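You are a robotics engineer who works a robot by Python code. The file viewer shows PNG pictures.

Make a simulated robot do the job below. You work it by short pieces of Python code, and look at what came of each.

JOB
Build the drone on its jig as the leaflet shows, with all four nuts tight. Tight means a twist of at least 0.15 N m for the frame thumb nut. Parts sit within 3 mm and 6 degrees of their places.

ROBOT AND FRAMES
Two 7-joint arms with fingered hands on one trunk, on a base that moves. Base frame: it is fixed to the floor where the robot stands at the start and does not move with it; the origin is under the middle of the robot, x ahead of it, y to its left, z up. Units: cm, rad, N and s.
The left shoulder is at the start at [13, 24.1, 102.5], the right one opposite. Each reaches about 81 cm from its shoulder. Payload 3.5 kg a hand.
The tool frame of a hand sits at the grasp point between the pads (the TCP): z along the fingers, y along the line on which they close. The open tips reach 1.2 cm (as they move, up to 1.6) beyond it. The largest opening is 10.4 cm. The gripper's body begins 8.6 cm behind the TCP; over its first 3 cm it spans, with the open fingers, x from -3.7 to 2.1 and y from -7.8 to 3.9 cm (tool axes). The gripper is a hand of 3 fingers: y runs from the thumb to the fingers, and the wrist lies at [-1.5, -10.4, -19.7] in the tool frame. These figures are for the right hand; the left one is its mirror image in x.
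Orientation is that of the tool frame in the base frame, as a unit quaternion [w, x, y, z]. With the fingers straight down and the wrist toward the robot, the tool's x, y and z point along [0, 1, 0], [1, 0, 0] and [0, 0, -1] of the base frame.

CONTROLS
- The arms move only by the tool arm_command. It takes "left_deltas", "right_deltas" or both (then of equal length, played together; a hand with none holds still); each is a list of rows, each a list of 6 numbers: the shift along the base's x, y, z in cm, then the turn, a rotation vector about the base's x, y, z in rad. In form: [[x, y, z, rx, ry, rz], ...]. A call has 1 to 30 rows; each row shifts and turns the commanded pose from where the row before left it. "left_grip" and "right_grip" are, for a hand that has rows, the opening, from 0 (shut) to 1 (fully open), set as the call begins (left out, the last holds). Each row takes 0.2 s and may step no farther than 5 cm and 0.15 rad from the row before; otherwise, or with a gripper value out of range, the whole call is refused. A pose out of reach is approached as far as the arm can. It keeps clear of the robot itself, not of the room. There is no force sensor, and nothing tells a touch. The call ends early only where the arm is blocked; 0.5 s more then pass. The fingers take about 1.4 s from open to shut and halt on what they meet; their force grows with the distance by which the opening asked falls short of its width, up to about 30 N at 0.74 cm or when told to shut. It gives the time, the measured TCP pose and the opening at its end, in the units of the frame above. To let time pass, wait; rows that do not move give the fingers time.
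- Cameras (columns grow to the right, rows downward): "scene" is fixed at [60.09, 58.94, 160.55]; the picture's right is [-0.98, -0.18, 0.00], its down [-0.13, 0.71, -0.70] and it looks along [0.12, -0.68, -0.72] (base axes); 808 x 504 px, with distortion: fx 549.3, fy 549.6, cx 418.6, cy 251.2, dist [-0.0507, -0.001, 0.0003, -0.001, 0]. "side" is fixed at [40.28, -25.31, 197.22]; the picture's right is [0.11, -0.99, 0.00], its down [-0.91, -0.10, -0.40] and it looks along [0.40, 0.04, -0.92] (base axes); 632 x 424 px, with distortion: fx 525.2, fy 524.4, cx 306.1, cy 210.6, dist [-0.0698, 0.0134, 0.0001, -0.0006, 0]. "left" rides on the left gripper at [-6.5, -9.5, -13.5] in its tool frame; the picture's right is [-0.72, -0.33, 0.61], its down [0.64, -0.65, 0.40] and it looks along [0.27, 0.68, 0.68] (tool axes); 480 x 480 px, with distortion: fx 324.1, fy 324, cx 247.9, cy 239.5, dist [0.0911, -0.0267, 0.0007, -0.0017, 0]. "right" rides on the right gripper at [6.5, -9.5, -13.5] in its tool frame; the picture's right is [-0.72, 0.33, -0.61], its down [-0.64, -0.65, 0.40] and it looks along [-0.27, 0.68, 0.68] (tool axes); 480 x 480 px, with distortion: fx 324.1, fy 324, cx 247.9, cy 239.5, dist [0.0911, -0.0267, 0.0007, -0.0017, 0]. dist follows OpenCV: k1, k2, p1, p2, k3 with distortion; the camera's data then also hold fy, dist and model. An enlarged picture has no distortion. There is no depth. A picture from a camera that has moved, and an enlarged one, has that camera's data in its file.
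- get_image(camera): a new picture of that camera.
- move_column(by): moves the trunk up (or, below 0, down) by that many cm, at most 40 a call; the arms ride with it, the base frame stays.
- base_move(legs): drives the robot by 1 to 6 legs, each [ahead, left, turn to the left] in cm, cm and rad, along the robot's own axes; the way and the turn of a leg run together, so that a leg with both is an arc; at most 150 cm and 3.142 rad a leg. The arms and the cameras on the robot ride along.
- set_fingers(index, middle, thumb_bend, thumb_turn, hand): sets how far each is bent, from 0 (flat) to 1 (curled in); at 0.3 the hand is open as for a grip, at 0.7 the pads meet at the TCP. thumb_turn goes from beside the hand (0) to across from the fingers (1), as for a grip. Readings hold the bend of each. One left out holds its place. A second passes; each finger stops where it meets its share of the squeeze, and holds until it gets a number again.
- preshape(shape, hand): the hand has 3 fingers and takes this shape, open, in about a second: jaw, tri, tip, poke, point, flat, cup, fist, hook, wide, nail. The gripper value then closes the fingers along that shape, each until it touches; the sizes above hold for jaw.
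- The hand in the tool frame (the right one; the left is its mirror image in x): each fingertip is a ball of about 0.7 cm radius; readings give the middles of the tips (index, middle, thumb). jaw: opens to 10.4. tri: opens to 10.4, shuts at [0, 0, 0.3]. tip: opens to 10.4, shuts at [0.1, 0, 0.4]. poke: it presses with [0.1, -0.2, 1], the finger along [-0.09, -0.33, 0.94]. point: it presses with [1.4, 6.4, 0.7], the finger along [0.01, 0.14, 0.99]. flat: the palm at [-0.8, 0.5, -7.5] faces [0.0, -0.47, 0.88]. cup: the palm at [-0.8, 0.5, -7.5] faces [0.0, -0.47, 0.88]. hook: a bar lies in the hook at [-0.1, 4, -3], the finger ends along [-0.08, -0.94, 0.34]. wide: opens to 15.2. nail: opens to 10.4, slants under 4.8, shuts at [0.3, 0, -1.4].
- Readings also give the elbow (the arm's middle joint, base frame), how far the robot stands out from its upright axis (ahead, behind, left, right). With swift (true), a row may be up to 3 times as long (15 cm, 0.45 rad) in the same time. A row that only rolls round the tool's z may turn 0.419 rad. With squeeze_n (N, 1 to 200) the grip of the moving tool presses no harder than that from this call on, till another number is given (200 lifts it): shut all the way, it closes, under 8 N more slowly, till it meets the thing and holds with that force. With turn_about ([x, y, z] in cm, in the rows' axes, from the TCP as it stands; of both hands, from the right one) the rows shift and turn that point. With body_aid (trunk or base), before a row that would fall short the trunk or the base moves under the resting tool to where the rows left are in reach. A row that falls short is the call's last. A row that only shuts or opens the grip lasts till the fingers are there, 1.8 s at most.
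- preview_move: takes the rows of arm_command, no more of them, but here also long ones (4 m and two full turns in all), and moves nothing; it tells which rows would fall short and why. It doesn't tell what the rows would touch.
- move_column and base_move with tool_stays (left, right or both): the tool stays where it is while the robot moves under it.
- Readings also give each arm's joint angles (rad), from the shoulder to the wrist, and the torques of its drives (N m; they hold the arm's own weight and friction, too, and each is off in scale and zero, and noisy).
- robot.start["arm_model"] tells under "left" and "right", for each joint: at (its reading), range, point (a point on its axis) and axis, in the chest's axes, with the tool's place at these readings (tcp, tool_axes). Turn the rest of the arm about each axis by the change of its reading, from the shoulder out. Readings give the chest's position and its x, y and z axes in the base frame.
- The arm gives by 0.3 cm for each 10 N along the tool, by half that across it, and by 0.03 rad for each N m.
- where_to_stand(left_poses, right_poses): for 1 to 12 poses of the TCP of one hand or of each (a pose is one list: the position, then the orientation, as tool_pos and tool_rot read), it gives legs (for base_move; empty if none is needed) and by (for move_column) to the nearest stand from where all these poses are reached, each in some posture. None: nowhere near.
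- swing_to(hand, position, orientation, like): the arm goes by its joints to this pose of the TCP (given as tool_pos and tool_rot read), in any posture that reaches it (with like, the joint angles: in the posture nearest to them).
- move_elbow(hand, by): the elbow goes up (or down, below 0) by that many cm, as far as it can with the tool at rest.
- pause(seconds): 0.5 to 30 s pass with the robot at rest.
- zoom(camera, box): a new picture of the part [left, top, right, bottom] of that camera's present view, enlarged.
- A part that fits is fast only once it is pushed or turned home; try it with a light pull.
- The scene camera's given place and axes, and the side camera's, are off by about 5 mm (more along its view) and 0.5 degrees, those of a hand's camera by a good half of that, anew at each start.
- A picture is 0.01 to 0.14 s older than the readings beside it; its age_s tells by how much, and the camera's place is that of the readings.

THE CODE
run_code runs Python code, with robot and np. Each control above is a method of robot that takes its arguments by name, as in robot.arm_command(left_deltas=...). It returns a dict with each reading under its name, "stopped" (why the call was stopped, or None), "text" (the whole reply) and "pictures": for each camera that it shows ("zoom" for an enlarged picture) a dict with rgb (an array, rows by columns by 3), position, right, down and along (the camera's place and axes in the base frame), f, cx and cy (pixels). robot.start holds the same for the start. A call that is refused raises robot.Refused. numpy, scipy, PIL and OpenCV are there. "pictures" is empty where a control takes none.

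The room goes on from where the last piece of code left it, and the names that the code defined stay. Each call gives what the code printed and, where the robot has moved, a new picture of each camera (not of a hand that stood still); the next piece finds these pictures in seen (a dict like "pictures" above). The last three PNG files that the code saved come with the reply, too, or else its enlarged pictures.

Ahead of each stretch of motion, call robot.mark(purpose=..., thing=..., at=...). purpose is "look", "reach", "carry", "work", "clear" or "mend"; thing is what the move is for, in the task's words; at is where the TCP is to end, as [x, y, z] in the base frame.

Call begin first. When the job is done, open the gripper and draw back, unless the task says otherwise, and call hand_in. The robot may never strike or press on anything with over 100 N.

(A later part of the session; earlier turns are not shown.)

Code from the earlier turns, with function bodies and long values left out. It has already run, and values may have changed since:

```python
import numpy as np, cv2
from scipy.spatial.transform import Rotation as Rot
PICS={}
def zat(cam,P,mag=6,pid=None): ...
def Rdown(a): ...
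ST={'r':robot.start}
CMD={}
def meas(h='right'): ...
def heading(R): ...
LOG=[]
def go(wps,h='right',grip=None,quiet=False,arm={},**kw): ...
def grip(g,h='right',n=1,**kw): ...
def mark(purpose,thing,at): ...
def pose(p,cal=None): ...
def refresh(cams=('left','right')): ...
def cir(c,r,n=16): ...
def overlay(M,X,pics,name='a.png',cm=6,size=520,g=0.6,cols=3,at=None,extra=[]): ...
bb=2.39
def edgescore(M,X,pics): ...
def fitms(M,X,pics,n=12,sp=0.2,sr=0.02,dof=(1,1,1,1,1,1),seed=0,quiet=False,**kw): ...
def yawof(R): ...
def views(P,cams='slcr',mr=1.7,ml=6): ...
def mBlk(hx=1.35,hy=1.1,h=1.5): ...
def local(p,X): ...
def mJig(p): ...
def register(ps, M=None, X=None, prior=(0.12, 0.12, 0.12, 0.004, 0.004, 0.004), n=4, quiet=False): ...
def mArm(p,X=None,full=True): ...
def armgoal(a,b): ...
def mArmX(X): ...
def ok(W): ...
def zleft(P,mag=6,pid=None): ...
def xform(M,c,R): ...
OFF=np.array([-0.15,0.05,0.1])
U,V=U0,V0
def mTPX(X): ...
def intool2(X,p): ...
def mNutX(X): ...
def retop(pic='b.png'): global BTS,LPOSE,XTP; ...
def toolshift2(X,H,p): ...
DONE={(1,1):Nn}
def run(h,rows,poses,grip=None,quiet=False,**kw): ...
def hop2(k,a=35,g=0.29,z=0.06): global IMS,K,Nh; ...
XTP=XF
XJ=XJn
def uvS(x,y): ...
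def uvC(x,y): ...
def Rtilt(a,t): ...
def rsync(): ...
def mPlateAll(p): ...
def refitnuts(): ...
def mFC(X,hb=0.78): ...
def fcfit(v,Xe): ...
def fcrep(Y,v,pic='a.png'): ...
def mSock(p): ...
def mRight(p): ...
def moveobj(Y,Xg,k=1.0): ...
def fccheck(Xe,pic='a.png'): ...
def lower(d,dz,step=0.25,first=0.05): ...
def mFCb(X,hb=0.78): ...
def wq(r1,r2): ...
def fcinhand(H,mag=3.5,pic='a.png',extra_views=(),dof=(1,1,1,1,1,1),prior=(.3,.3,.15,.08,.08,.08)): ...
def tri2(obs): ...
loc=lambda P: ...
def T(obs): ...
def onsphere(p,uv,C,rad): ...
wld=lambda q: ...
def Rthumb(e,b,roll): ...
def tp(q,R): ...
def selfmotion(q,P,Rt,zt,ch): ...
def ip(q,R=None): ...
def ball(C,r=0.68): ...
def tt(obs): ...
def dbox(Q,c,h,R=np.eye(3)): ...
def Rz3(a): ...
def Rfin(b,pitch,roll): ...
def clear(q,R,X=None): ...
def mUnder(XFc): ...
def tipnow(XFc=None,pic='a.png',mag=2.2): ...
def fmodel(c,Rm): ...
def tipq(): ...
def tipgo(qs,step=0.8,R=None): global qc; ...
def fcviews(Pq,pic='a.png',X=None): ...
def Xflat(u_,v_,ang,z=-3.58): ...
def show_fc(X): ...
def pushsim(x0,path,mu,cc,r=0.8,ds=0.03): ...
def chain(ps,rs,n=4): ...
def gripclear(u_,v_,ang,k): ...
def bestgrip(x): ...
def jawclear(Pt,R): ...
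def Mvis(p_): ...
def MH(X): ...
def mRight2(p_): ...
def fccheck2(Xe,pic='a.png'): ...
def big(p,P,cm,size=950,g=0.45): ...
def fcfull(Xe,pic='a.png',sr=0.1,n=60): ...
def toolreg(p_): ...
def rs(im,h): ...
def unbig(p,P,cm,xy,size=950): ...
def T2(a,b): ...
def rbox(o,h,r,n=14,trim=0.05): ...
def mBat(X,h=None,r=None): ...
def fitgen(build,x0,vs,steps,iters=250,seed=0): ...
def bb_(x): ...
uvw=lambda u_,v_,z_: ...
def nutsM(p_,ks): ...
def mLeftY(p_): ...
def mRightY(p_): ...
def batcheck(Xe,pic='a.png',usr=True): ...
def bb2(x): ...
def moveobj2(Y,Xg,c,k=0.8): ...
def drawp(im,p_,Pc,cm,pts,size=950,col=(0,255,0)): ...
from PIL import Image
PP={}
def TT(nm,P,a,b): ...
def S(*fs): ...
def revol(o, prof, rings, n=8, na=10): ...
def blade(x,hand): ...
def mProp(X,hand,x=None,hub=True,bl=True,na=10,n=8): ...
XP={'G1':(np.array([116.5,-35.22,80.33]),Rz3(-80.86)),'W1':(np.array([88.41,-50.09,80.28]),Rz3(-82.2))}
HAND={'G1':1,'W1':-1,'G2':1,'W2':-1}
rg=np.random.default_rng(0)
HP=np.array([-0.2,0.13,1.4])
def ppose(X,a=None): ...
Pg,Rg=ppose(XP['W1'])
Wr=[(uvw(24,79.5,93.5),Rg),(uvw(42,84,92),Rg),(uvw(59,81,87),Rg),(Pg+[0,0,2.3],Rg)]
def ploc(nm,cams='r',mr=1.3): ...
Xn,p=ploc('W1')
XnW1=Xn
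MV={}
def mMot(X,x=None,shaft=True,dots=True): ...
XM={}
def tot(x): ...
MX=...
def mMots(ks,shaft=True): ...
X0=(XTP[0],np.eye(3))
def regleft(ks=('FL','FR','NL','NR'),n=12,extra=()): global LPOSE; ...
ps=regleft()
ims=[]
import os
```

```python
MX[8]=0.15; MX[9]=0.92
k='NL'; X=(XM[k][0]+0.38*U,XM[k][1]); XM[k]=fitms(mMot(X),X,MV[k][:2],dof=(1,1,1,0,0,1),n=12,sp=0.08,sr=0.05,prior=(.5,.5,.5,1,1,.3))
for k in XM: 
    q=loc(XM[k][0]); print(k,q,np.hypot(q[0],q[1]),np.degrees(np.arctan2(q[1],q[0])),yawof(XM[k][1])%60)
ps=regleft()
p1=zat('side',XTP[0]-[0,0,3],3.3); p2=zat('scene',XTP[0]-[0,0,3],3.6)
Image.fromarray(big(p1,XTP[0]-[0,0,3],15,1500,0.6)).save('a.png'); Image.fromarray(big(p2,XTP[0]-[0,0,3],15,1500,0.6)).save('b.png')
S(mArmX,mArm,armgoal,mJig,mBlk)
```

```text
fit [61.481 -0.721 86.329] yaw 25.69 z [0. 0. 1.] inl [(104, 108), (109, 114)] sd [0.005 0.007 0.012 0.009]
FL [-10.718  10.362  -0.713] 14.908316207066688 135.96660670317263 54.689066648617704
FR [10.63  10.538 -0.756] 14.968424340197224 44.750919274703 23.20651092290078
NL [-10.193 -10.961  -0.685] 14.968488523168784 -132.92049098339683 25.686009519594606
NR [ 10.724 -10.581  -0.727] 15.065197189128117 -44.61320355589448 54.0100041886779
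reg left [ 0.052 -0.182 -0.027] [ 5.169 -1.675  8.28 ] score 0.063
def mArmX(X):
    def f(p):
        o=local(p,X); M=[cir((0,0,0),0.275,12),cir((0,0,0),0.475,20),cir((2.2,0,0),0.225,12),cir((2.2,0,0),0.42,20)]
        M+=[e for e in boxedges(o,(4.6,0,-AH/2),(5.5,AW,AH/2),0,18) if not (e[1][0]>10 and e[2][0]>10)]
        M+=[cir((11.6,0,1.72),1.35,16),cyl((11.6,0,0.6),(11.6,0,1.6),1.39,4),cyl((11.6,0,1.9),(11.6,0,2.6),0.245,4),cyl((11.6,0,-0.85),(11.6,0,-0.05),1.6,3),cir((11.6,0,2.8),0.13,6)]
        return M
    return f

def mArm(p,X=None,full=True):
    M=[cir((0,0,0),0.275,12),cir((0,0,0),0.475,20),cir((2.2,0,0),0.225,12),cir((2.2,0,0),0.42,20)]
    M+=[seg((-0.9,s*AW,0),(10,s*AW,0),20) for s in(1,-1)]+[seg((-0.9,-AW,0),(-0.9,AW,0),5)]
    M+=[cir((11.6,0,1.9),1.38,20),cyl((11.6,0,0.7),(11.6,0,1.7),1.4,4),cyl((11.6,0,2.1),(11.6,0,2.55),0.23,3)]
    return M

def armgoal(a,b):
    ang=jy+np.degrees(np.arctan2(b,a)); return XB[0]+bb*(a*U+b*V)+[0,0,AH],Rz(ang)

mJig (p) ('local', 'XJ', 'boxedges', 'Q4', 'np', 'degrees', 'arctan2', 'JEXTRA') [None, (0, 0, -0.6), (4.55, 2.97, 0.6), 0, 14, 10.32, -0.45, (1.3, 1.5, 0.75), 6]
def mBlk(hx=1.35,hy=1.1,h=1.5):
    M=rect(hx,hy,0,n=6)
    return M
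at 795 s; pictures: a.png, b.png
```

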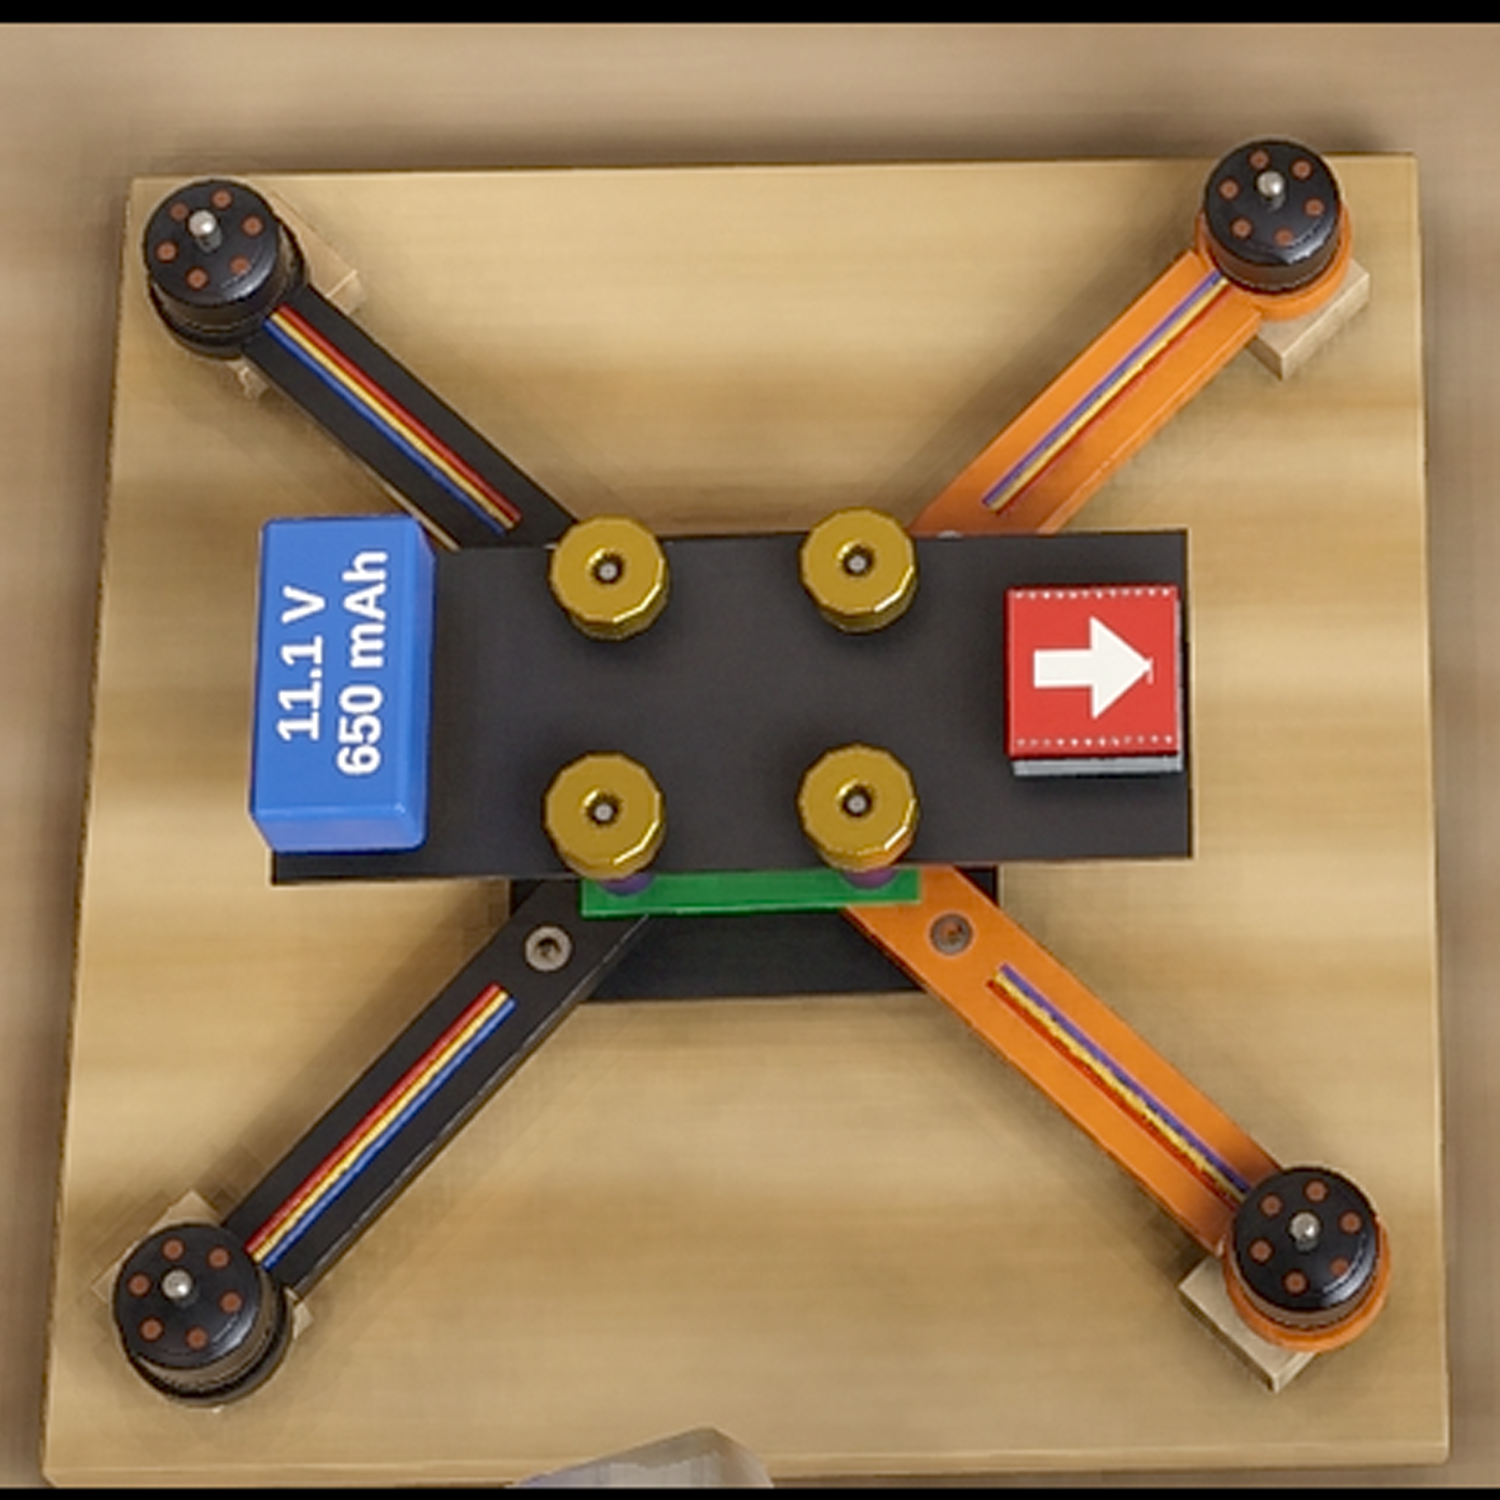

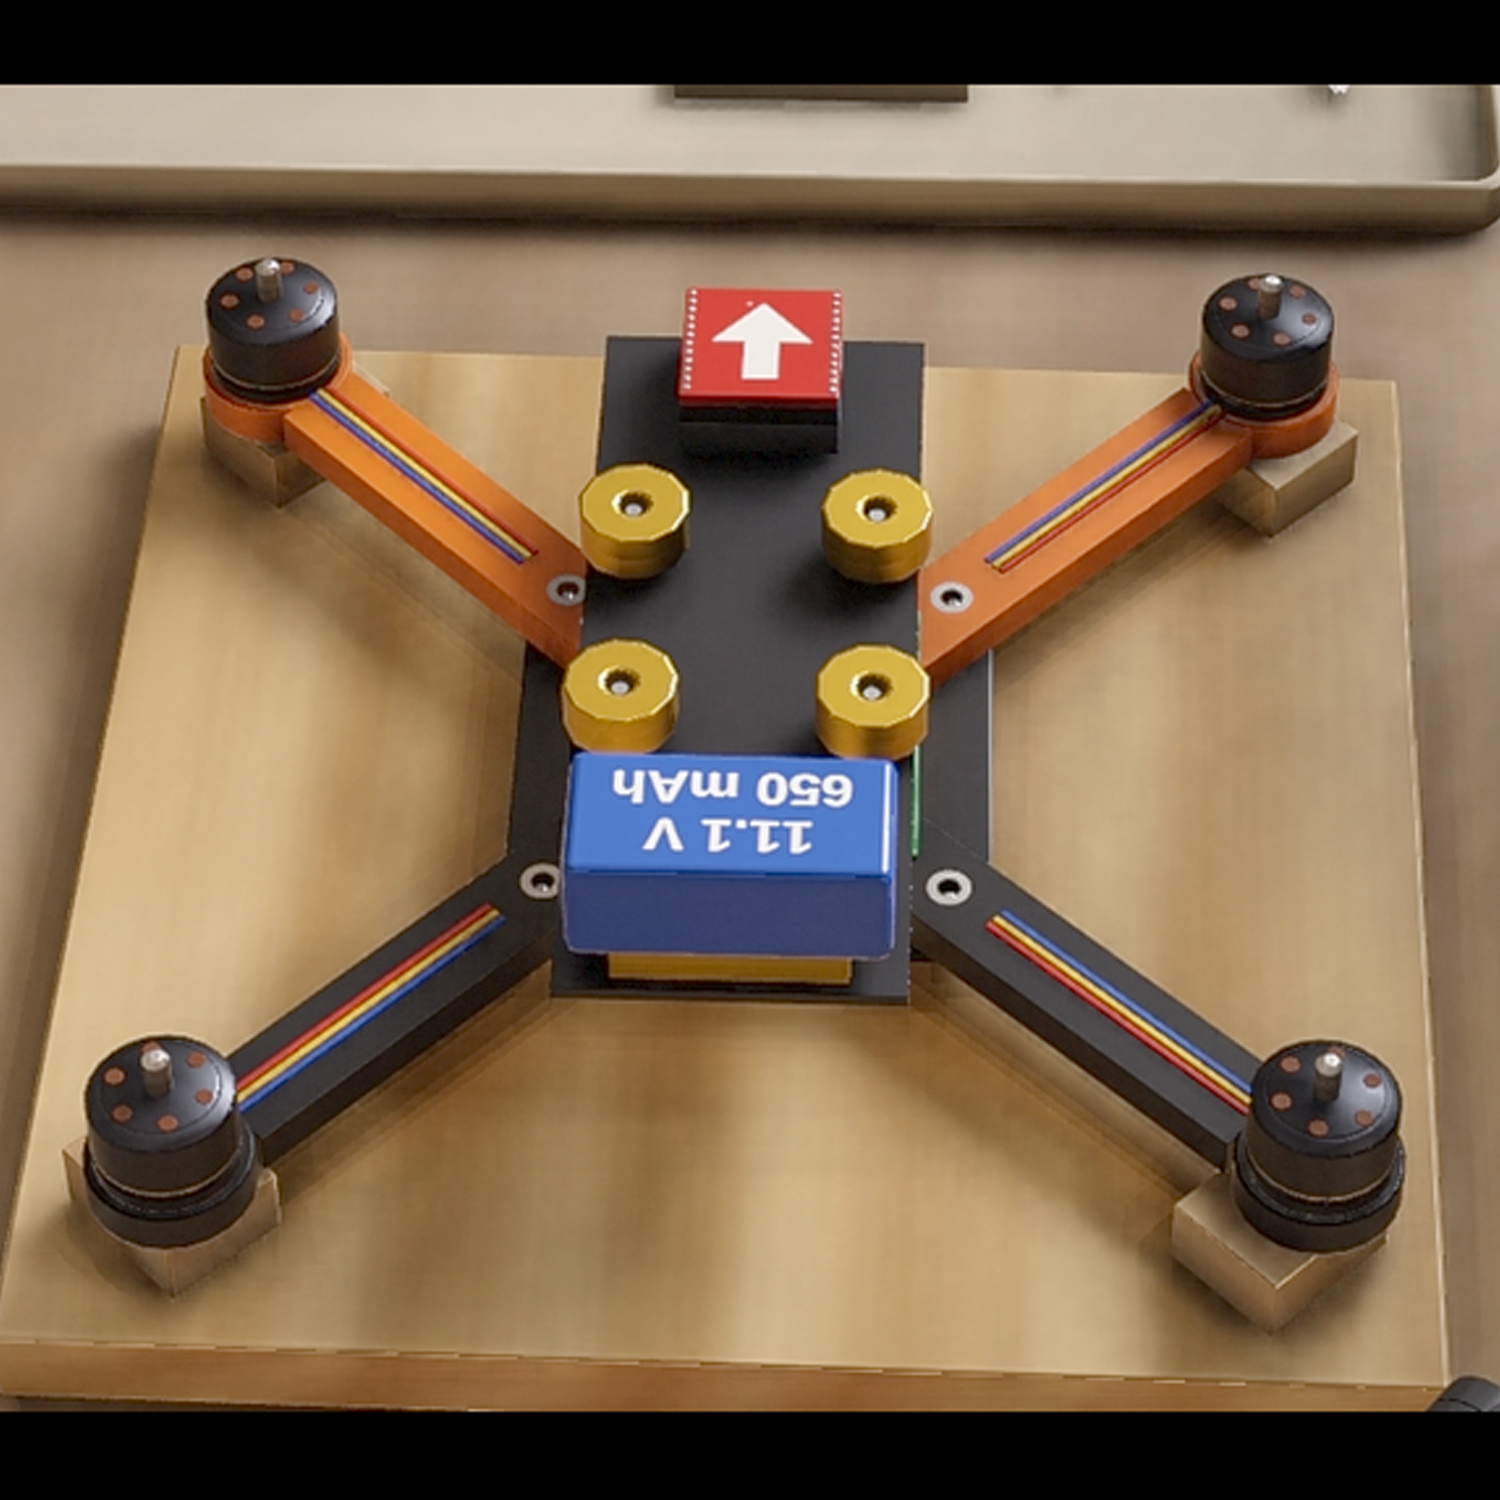

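```python
print(os.getcwd(), len(os.listdir('.')), sorted(os.listdir('.'))[:10])
vs=[zat('side',XTP[0],6),zat('scene',XTP[0],6)]
NB={}
for kk in DONE:
    X=(DONE[kk],np.eye(3)); c=XTP[0]+XTP[1]@[kk[0]*bb,kk[1]*bb,0]; 
    Xb=(np.r_[DONE[kk][:2],c[2]+1.14],np.eye(3))
    Xb=fitms([cir((0,0,0),0.15,12)],Xb,vs[:1],dof=(1,1,0,0,0,0),n=8,sp=0.04,quiet=True,rng=(0.1,0.06,0.04),prior=(.05,.05,.05,1,1,1))
    Xn_=fitms(mNutX(X),X,vs,dof=(1,1,1,0,0,0),n=8,sp=0.04,quiet=True)
    NB[kk]=(Xb[0],Xn_[0]); print(kk,loc(Xb[0]),loc(Xn_[0]),bb)
for i in (0,1):
    A=np.array([[k_[0]*bb,k_[1]*bb] for k_ in NB]); Bq=np.array([loc(NB[k_][i])[:2] for k_ in NB]); c=Bq.mean(0); Bq=Bq-c
    th=np.arctan2((A[:,0]*Bq[:,1]-A[:,1]*Bq[:,0]).sum(),(A*Bq).sum()); print('centre',c,'yaw',np.degrees(th))
XJn=fitms(mJig,XJ,[p1,p2],dof=(1,1,1,0,0,1),n=8,sp=0.05,sr=0.003); print(loc(XJn[0]),yawof(XJn[1])-yawof(XTP[1]))
```

```text
/workdir/runs/start0 20 ['.link', '.mark', '.new', '.shown', 'a.png', 'b.png', 'c.png', 'lib.py', 'lib2.py', 'lib3.py']
(1, 1) [2.466 2.356 1.14 ] [2.487 2.326 1.414] 2.39
(-1, -1) [-2.343 -2.449  1.14 ] [-2.318 -2.486  1.448] 2.39
(1, -1) [ 2.47  -2.457  1.14 ] [ 2.487 -2.472  1.411] 2.39
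(-1, 1) [-2.35   2.363  1.14 ] [-2.323  2.329  1.446] 2.39
centre [ 0.061 -0.047] yaw -0.013971891424820996
centre [ 0.083 -0.076] yaw 0.047647312712291855
fit [73.521 -9.168 83.257] yaw -82.02 z [0. 0. 1.] inl [(103, 145), (146, 172)] sd [0.009 0.013 0.021 0.001]
[-0.097 -0.28  -3.8  ] -0.3656812075485618
at 795 s; pictures: 2973_zoom.png, 2974_zoom.png
```

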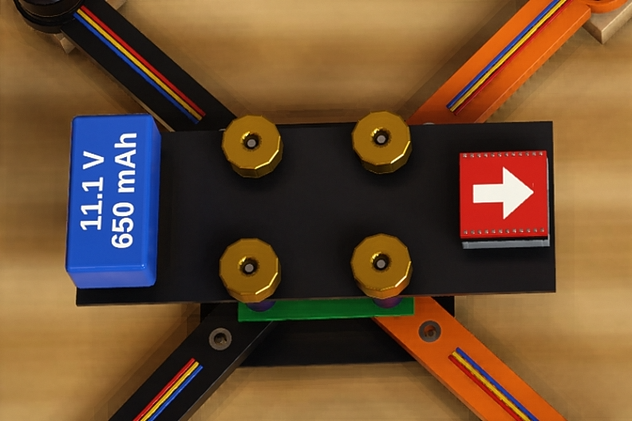

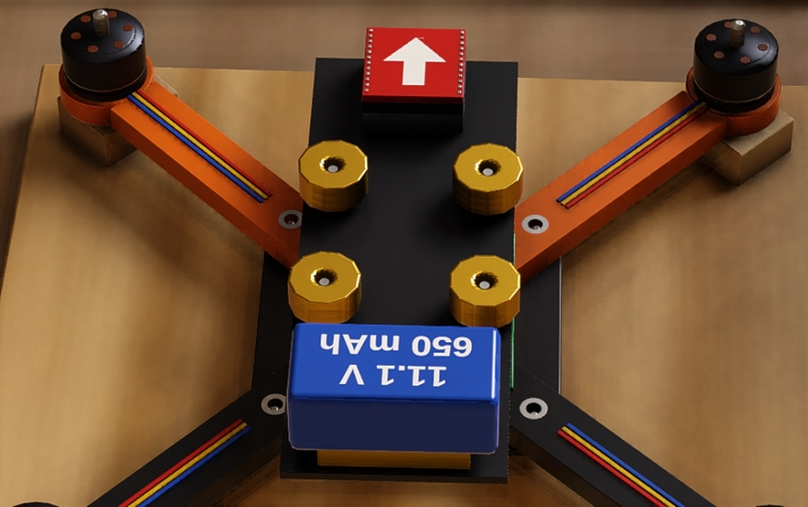

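```python
ims=[]
for i,k in enumerate(XM):
    overlay(mMot(XM[k]),XM[k],[ps[i+1]],name='c.png',cm=2.0,size=450,cols=1); ims.append(np.array(Image.open('c.png')))
Image.fromarray(np.concatenate(ims,1)).save('c.png')
XM0={k:(X[0].copy(),X[1].copy()) for k,X in XM.items()}
p=PICS['r_W1hover']; Pg,Rg=toolshift2(XnW1,HP+[0,0,0.03],p); print(Pg,CMD['right'][0])
go([(Pg,None)],step=1.5)
refresh(); Xn,p=ploc('W1')
```

```text
Traceback (most recent call last):
  File "code369", line 5, in <module>
    Image.fromarray(np.concatenate(ims,1)).save('c.png')
                    ~~~~~~~~~~~~~~^^^^^^^
ValueError: all the input array dimensions except for the concatenation axis must match exactly, but along dimension 0, the array at index 0 has size 450 and the array at index 2 has size 449
at 795 s; pictures: c.png
```

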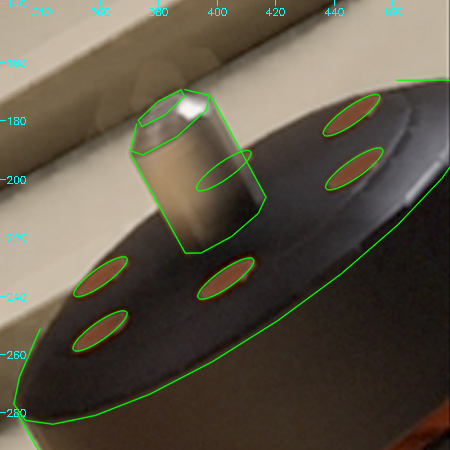

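```python
ims=[]
for i,k in enumerate(XM):
    overlay(mMot(XM[k]),XM[k],[ps[i+1]],name='c.png',cm=2.0,size=450,cols=1); ims.append(np.array(Image.open('c.png').resize((450,450))))
Image.fromarray(np.concatenate(ims,1)).save('c.png')
XM0={k:(X[0].copy(),X[1].copy()) for k,X in XM.items()}
p=PICS['r_W1hover']; Pg,Rg=toolshift2(XnW1,HP+[0,0,0.03],p); print(Pg,CMD['right'][0])
go([(Pg,None)],step=1.5)
refresh(); Xn,p=ploc('W1')
```

```text
[ 88.105 -49.79   81.636] [ 88.096 -49.829  84.095]
t 795.9 right [ 88.06 -49.81  81.87] a 7.5 z [-0.003 -0.003 -1.   ] w 2.22 | meas-cmd [-0.045 -0.02   0.234] [-3.013  2.631 -3.466] | elbow [53.28, -61.41, 91.19] q [2.557, 2.244, -1.883, 2.14, 1.147, -1.361, 0.3] 
fit [ 88.332 -50.031  80.288] yaw -82.11 z [0. 0. 1.] inl [(97, 109)] sd [0.045 0.023 0.063 0.004]
in tool [-0.24   0.15   1.404] shift [-0.07   0.029 -0.008] yaw 0.15145426049605248
at 796 s; pictures: scene, right, side, c.png, a.png
```

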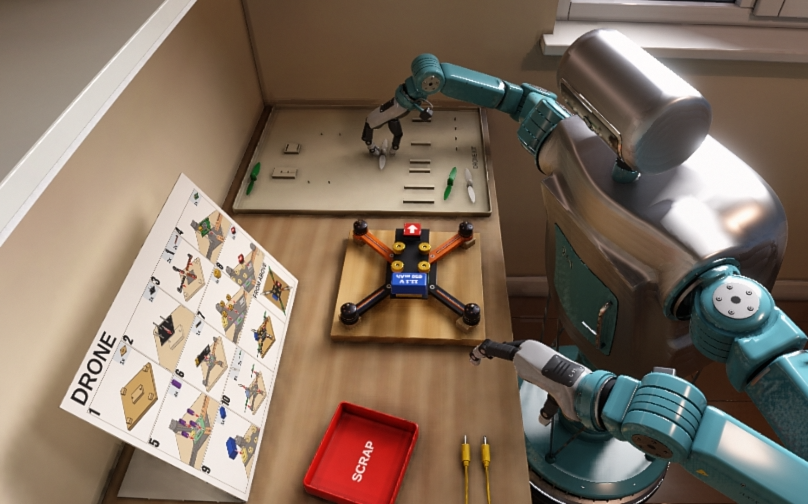

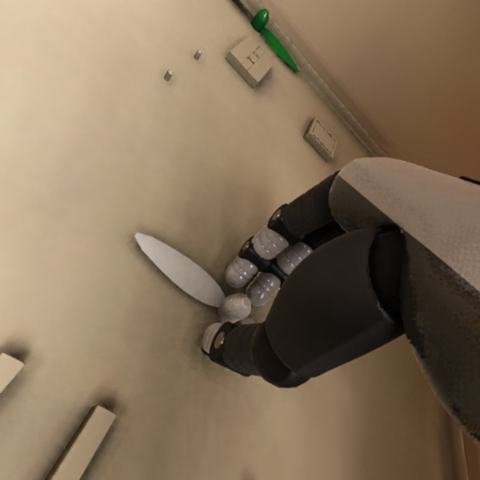

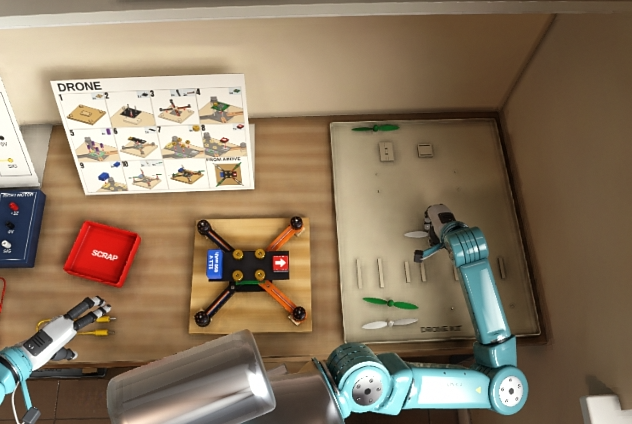

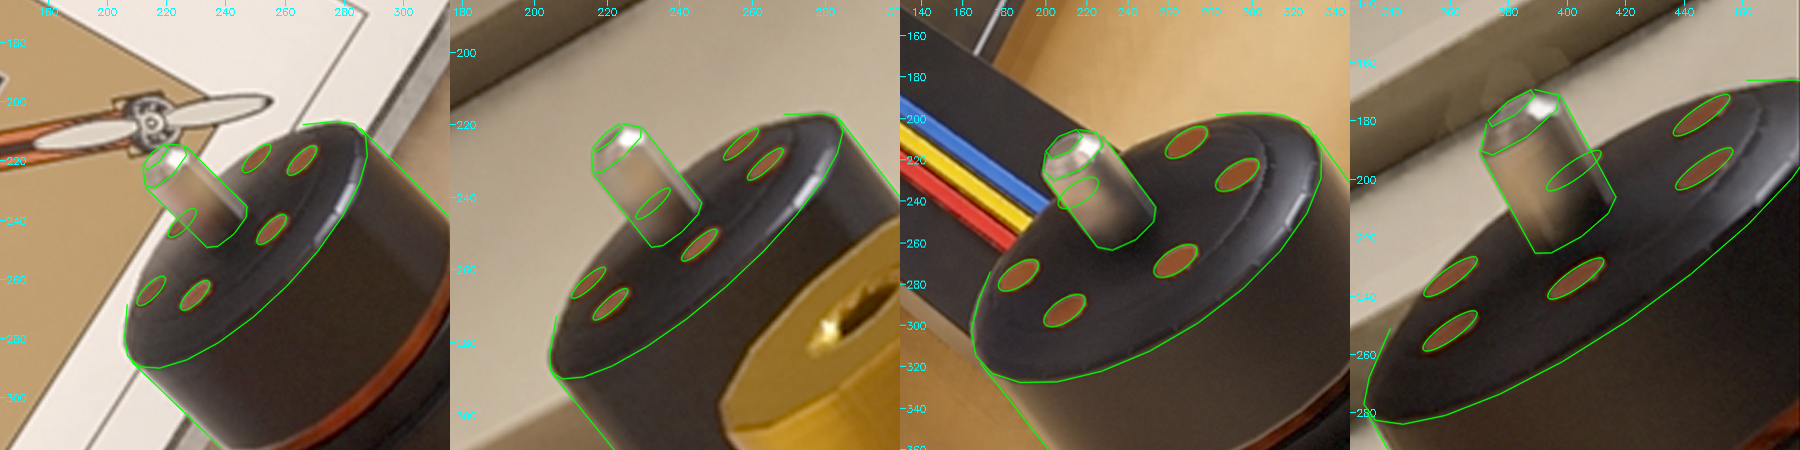

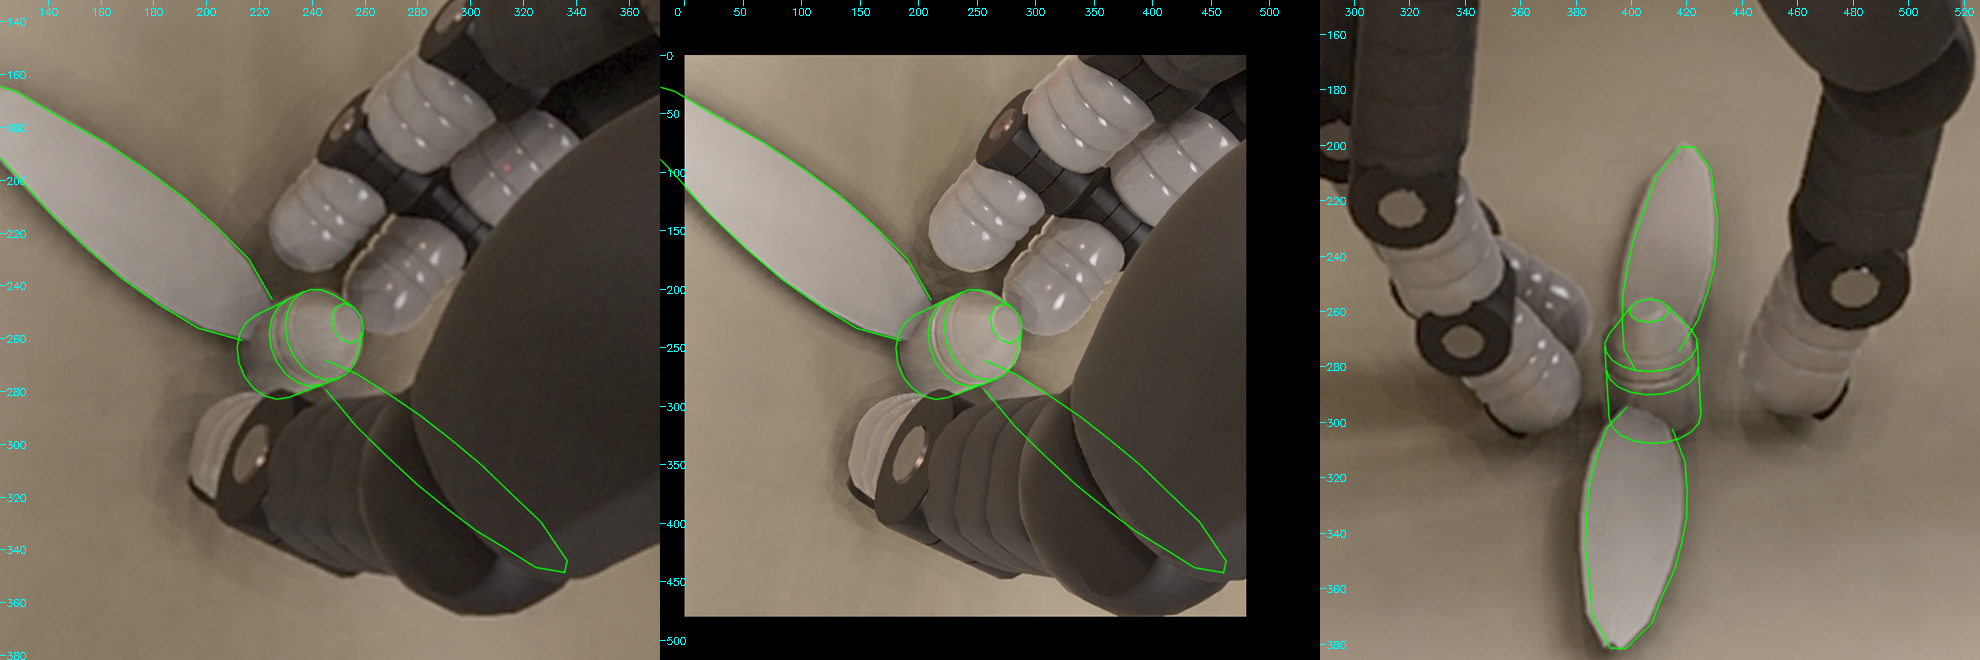

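```python
PICS['c_W1open']=zat('scene',XP['W1'][0]+[0,0,2],6)
r=grip(0.058,squeeze_n=6); print(r['right_fingertips'])
def inhand(hand,He,pic='a.png',cams='c',sp=0.1,sr=0.03):
    refresh(); c,R=meas(); Xe=(c+R@He[0],R@He[1]); p=zat('right',Xe[0]+[0,0,0.8],1.3); q=zat('right',Xe[0]+[0,0,0.8],3.2)
    Xn=fitms(mProp(Xe,hand),Xe,[p,q],n=24,sp=sp,sr=sr,prior=(.2,.2,.15,.1,.1,.1),rng=(0.15,0.1,0.06,0.04))
    H_=intool2(Xn,p); print('in tool',H_[0],'turn',np.degrees(Rot.from_matrix(H_[1]@HR.T).as_rotvec()))
    vs=views(Xn[0]+[0,0,1.5],cams)
    if pic: overlay(mProp(Xn,hand),Xn,[p,q]+vs,name=pic,cm=4,size=660,at=Xn[0]+[0,0,1.0])
    return H_,Xn
HR=Rdown(0).T@Rz3(-90)
H,Xn=inhand(-1,(HP,HR))
```

```text
t 797.0 right [ 88.05 -49.81  81.89] a 7.5 z [-0.003 -0.003 -1.   ] w 0.71 | meas-cmd [-0.055 -0.02   0.254] [-3.013  2.631 -3.466] | elbow [53.28, -61.41, 91.19] q [2.557, 2.244, -1.883, 2.142, 1.147, -1.361, 0.3] 
  tips [[0.57, 1.02, 0.33], [-1.04, 1.01, 0.34], [-0.04, -1.12, 0.28]] [0.68, 0.68, 0.67, 1.0]
[[0.57, 1.02, 0.33], [-1.04, 1.01, 0.34], [-0.04, -1.12, 0.28]]
fit [ 88.18  -50.077  80.332] yaw -84.77 z [0.02  0.033 0.999] inl [(78, 89), (56, 71)] sd [0.032 0.019 0.043 0.006 0.012 0.004]
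in tool [-0.277 -0.003  1.373] turn [ 1.383 -1.506  2.232]
at 797 s; pictures: scene, right, side, a.png
```

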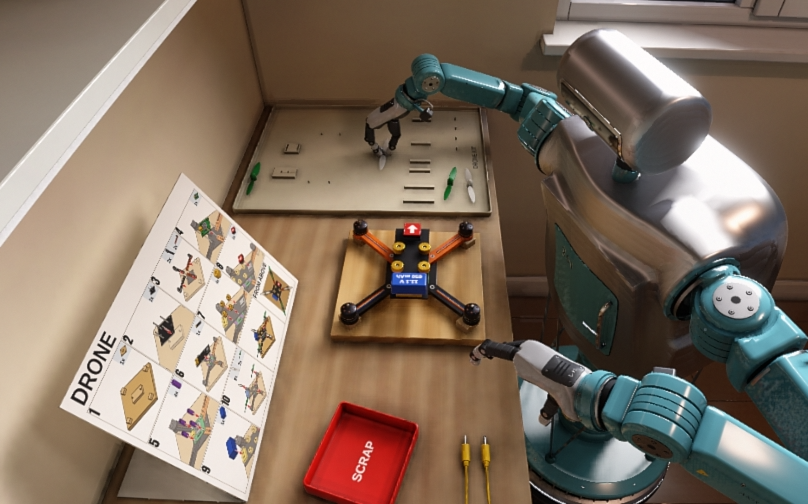

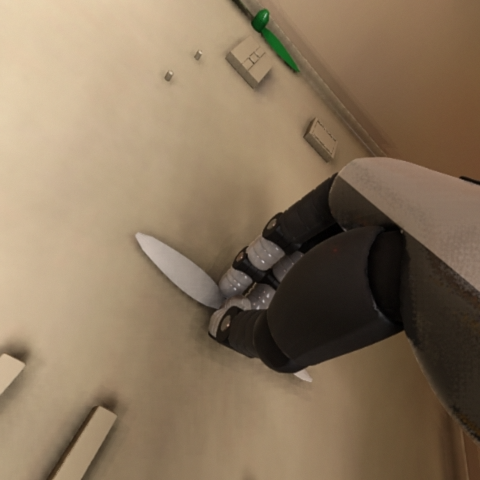

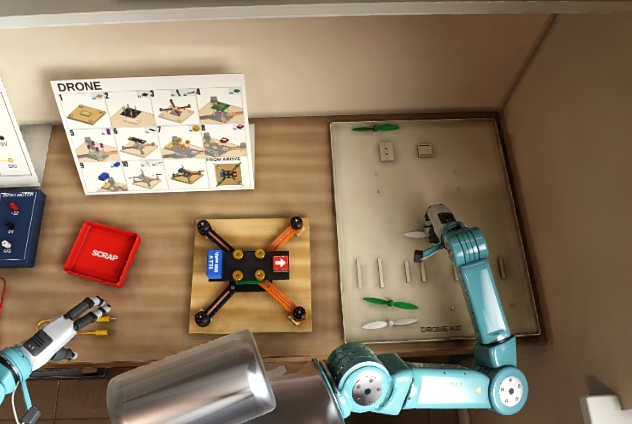

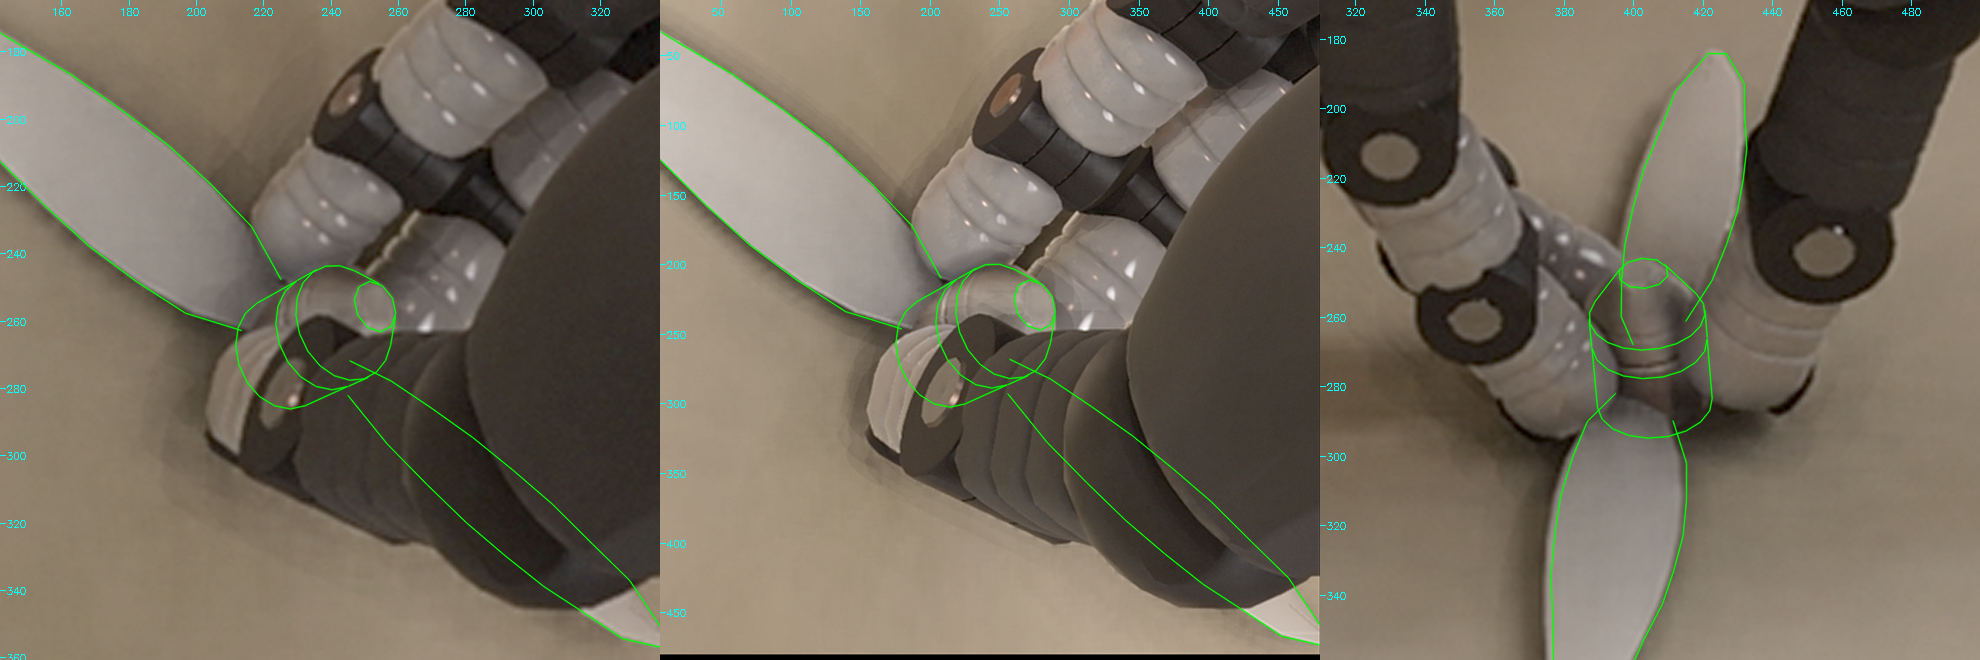

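```python
PICS['c_W1grip']=zat('scene',XP['W1'][0]+[0,0,2],6); PICS['s_W1grip']=zat('side',XP['W1'][0]+[0,0,2],6)
mark('carry','white propeller',XM['FL'][0]+[0,0,1.5])
P,Rc=CMD['right']
run('right',[[0,0,z_,0,0,0] for z_ in (0.3,0.6,0.9,1.2,1.0)],[(P+[0,0,z_],Rc) for z_ in (0,.3,.9,1.8,3.0,4.0)])
print(ST['r']['right_fingertips'])
H,Xn=inhand(-1,H)
a_=zat('right',XP['W1'][0],4); b_=zat('scene',XP['W1'][0],6)
Image.fromarray(np.concatenate([big(a_,XP['W1'][0],3,700,0.6),big(b_,XP['W1'][0]+[0,0,2],5,700,0.6)],1)).save('b.png')
```

```text
t 798.5 right [ 88.04 -49.75  85.55] a 7.5 z [-0.003 -0.003 -1.   ] w 0.75 | meas-cmd [-0.065  0.04  -0.086] [-3.013  2.631 -3.466] | elbow [54.86, -61.35, 92.16] q [2.583, 2.194, -1.799, 2.135, 1.201, -1.466, 0.309] 
[[0.57, 1.02, 0.33], [-1.04, 1.01, 0.34], [-0.04, -1.12, 0.28]]
fit [ 88.112 -50.197  84.091] yaw -84.35 z [0.02  0.024 1.   ] inl [(79, 87), (55, 67)] sd [0.033 0.019 0.044 0.006 0.012 0.004]
in tool [-0.267 -0.026  1.359] turn [ 1.251 -1.117  1.754]
at 798 s; pictures: scene, right, side, a.png, b.png
```

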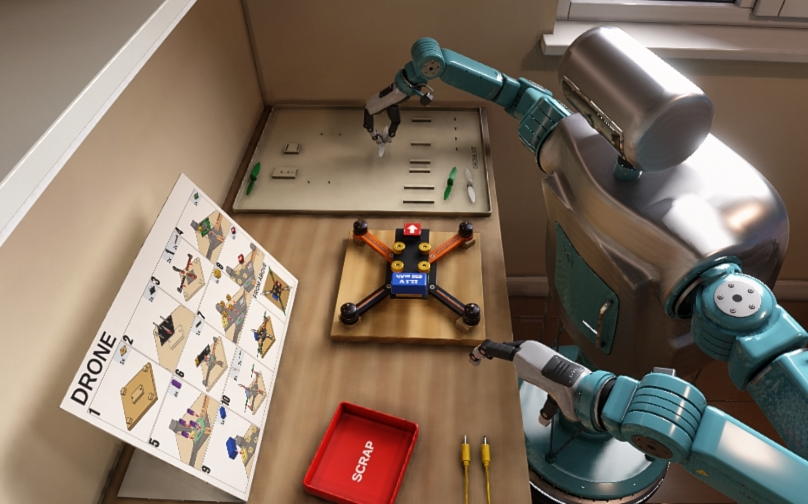

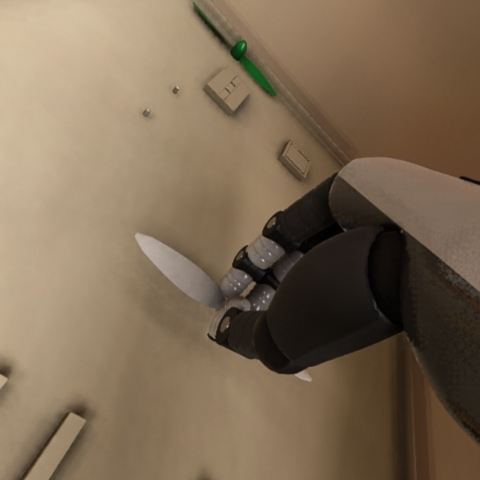

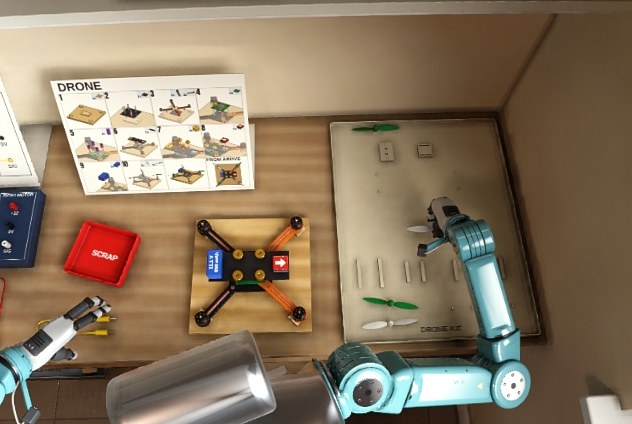

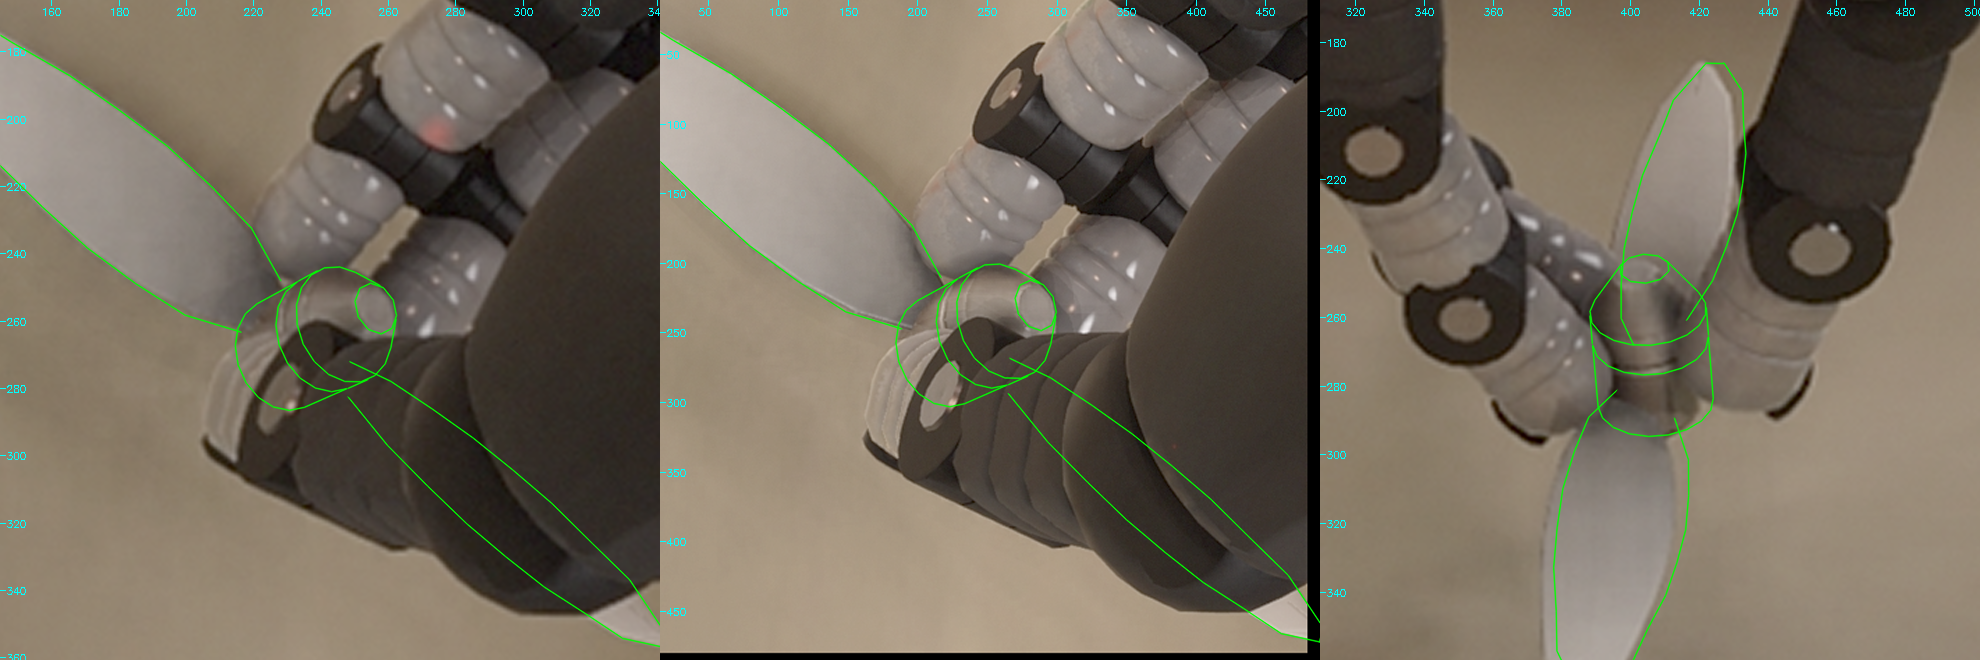

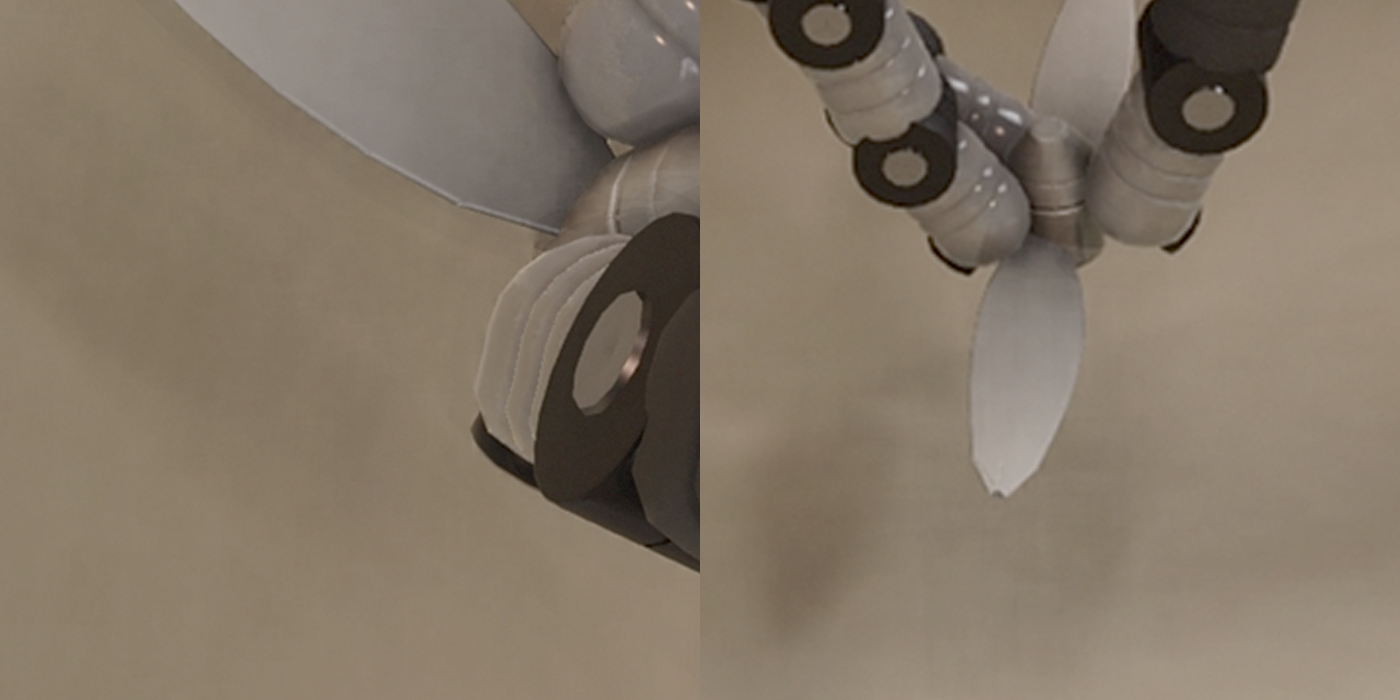

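```python
SH=0.92
AY={k:yawof(XTP[1])+a_ for k,a_ in {'FL':135.6,'FR':45,'NL':46,'NR':135.2}.items()}
def pgoal(k,H,gap,hd):
    # tool pose (of the readings) that holds the propeller upright over shaft k
    best=min((AY[k]+180*i for i in(-2,-1,0,1)),key=lambda y:abs(y+90-hd)); R=Rz3(best)@H[1].T
    return XM[k][0]+[0,0,SH+gap]+OFF-R@H[0],R
Pt,Rt=pgoal('FL',H,0.45,143); print(Pt,heading(Rt),Rt[:,2])
W=[(uvw(54,83,90),Rdown(20)),(uvw(40,84.5,93),Rdown(60)),(uvw(22,84,93),Rdown(120)),(Pt+1.5*U+[0,0,2],Rt),(Pt,Rt)]
if ok(W): go(W,blend=3.0)
ref=LOG[-1]
def pcheck(k,H,hand,pic='a.png',cams='lcs',sp=0.1,sr=0.02,regr=True):
    refresh(); c,R=meas(); Xe=(c+R@H[0]-OFF,R@H[1]) if isinstance(H[0],np.ndarray) and np.linalg.norm(H[0])<20 else H
    C=XM[k][0]+[0,0,1.2]; v=dict(zip(cams,views(C,cams,ml=6)))
    if 'l' in cams:
        lb=zleft(C,2.4); others=[zleft(XM[j][0]+[0,0,0.3],6) for j in ('NL','NR','FL') if j!=k]
        register([v['l'],lb]+others,mMots([j for j in XM if j!='FR' or k=='FR'],shaft=False),X0,prior=(.06,.06,.06,.002,.002,.002),n=6); v['L']=lb
    Y=fitms(mProp(Xe,hand),Xe,list(v.values()),n=30,sp=sp,sr=sr,prior=(.3,.3,.3,.05,.05,.1),rng=(0.15,0.1,0.06,0.04))
    B=Y[0]-XM[k][0]; print('hub bottom - can top',B,'tilt',np.degrees(Y[1][:2,2]),'yaw err',(yawof(Y[1])-AY[k]+90)%180-90)
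    v['r']=zat('right',C,2.0)
    if pic: overlay(mProp(Y,hand),Y,[v[c_] for c_ in v if c_!='L'],name=pic,cm=3.5,size=800,cols=2,at=C,extra=[(mMot(XM[k]),XM[k])])
    return Y,v,B
Y,v,B=pcheck('FL',H,-1)
```

```text
[82.22   2.742 89.163] 145.6866003347715 [-0.029 -0.003 -1.   ]
22 rows: every row is in reach
elbow min z 94 max u 70 end [ 80. -26. 100.] min margins [0.45 0.42 0.79 0.37 0.86 0.29 1.84] q end [ 1.75  0.36 -1.07  1.12  1.91 -1.71 -1.17]
t 803.4 right [81.92  2.81 89.2 ] a 145.7 z [-0.03  -0.007 -1.   ] w 0.71 | meas-cmd [-0.3    0.068  0.037] [-3.582  1.185 -0.046] | elbow [80.4, -27.23, 106.97] q [2.065, 0.419, -1.686, 1.131, 2.386, -1.447, -1.323] 
reg left [ 0.016 -0.003 -0.051] [ 0.06   0.751 -0.398] score 0.055
fit [82.253  3.127 87.747] yaw 51.35 z [-0.023 -0.018  1.   ] inl [(71, 88), (89, 104), (76, 98), (93, 117)] sd [0.008 0.009 0.007 0.005 0.006 0.003]
hub bottom - can top [-0.25   0.234  1.418] tilt [-1.342 -1.038] yaw err -2.5965309877878724
at 803 s; pictures: scene, right, side, a.png
```

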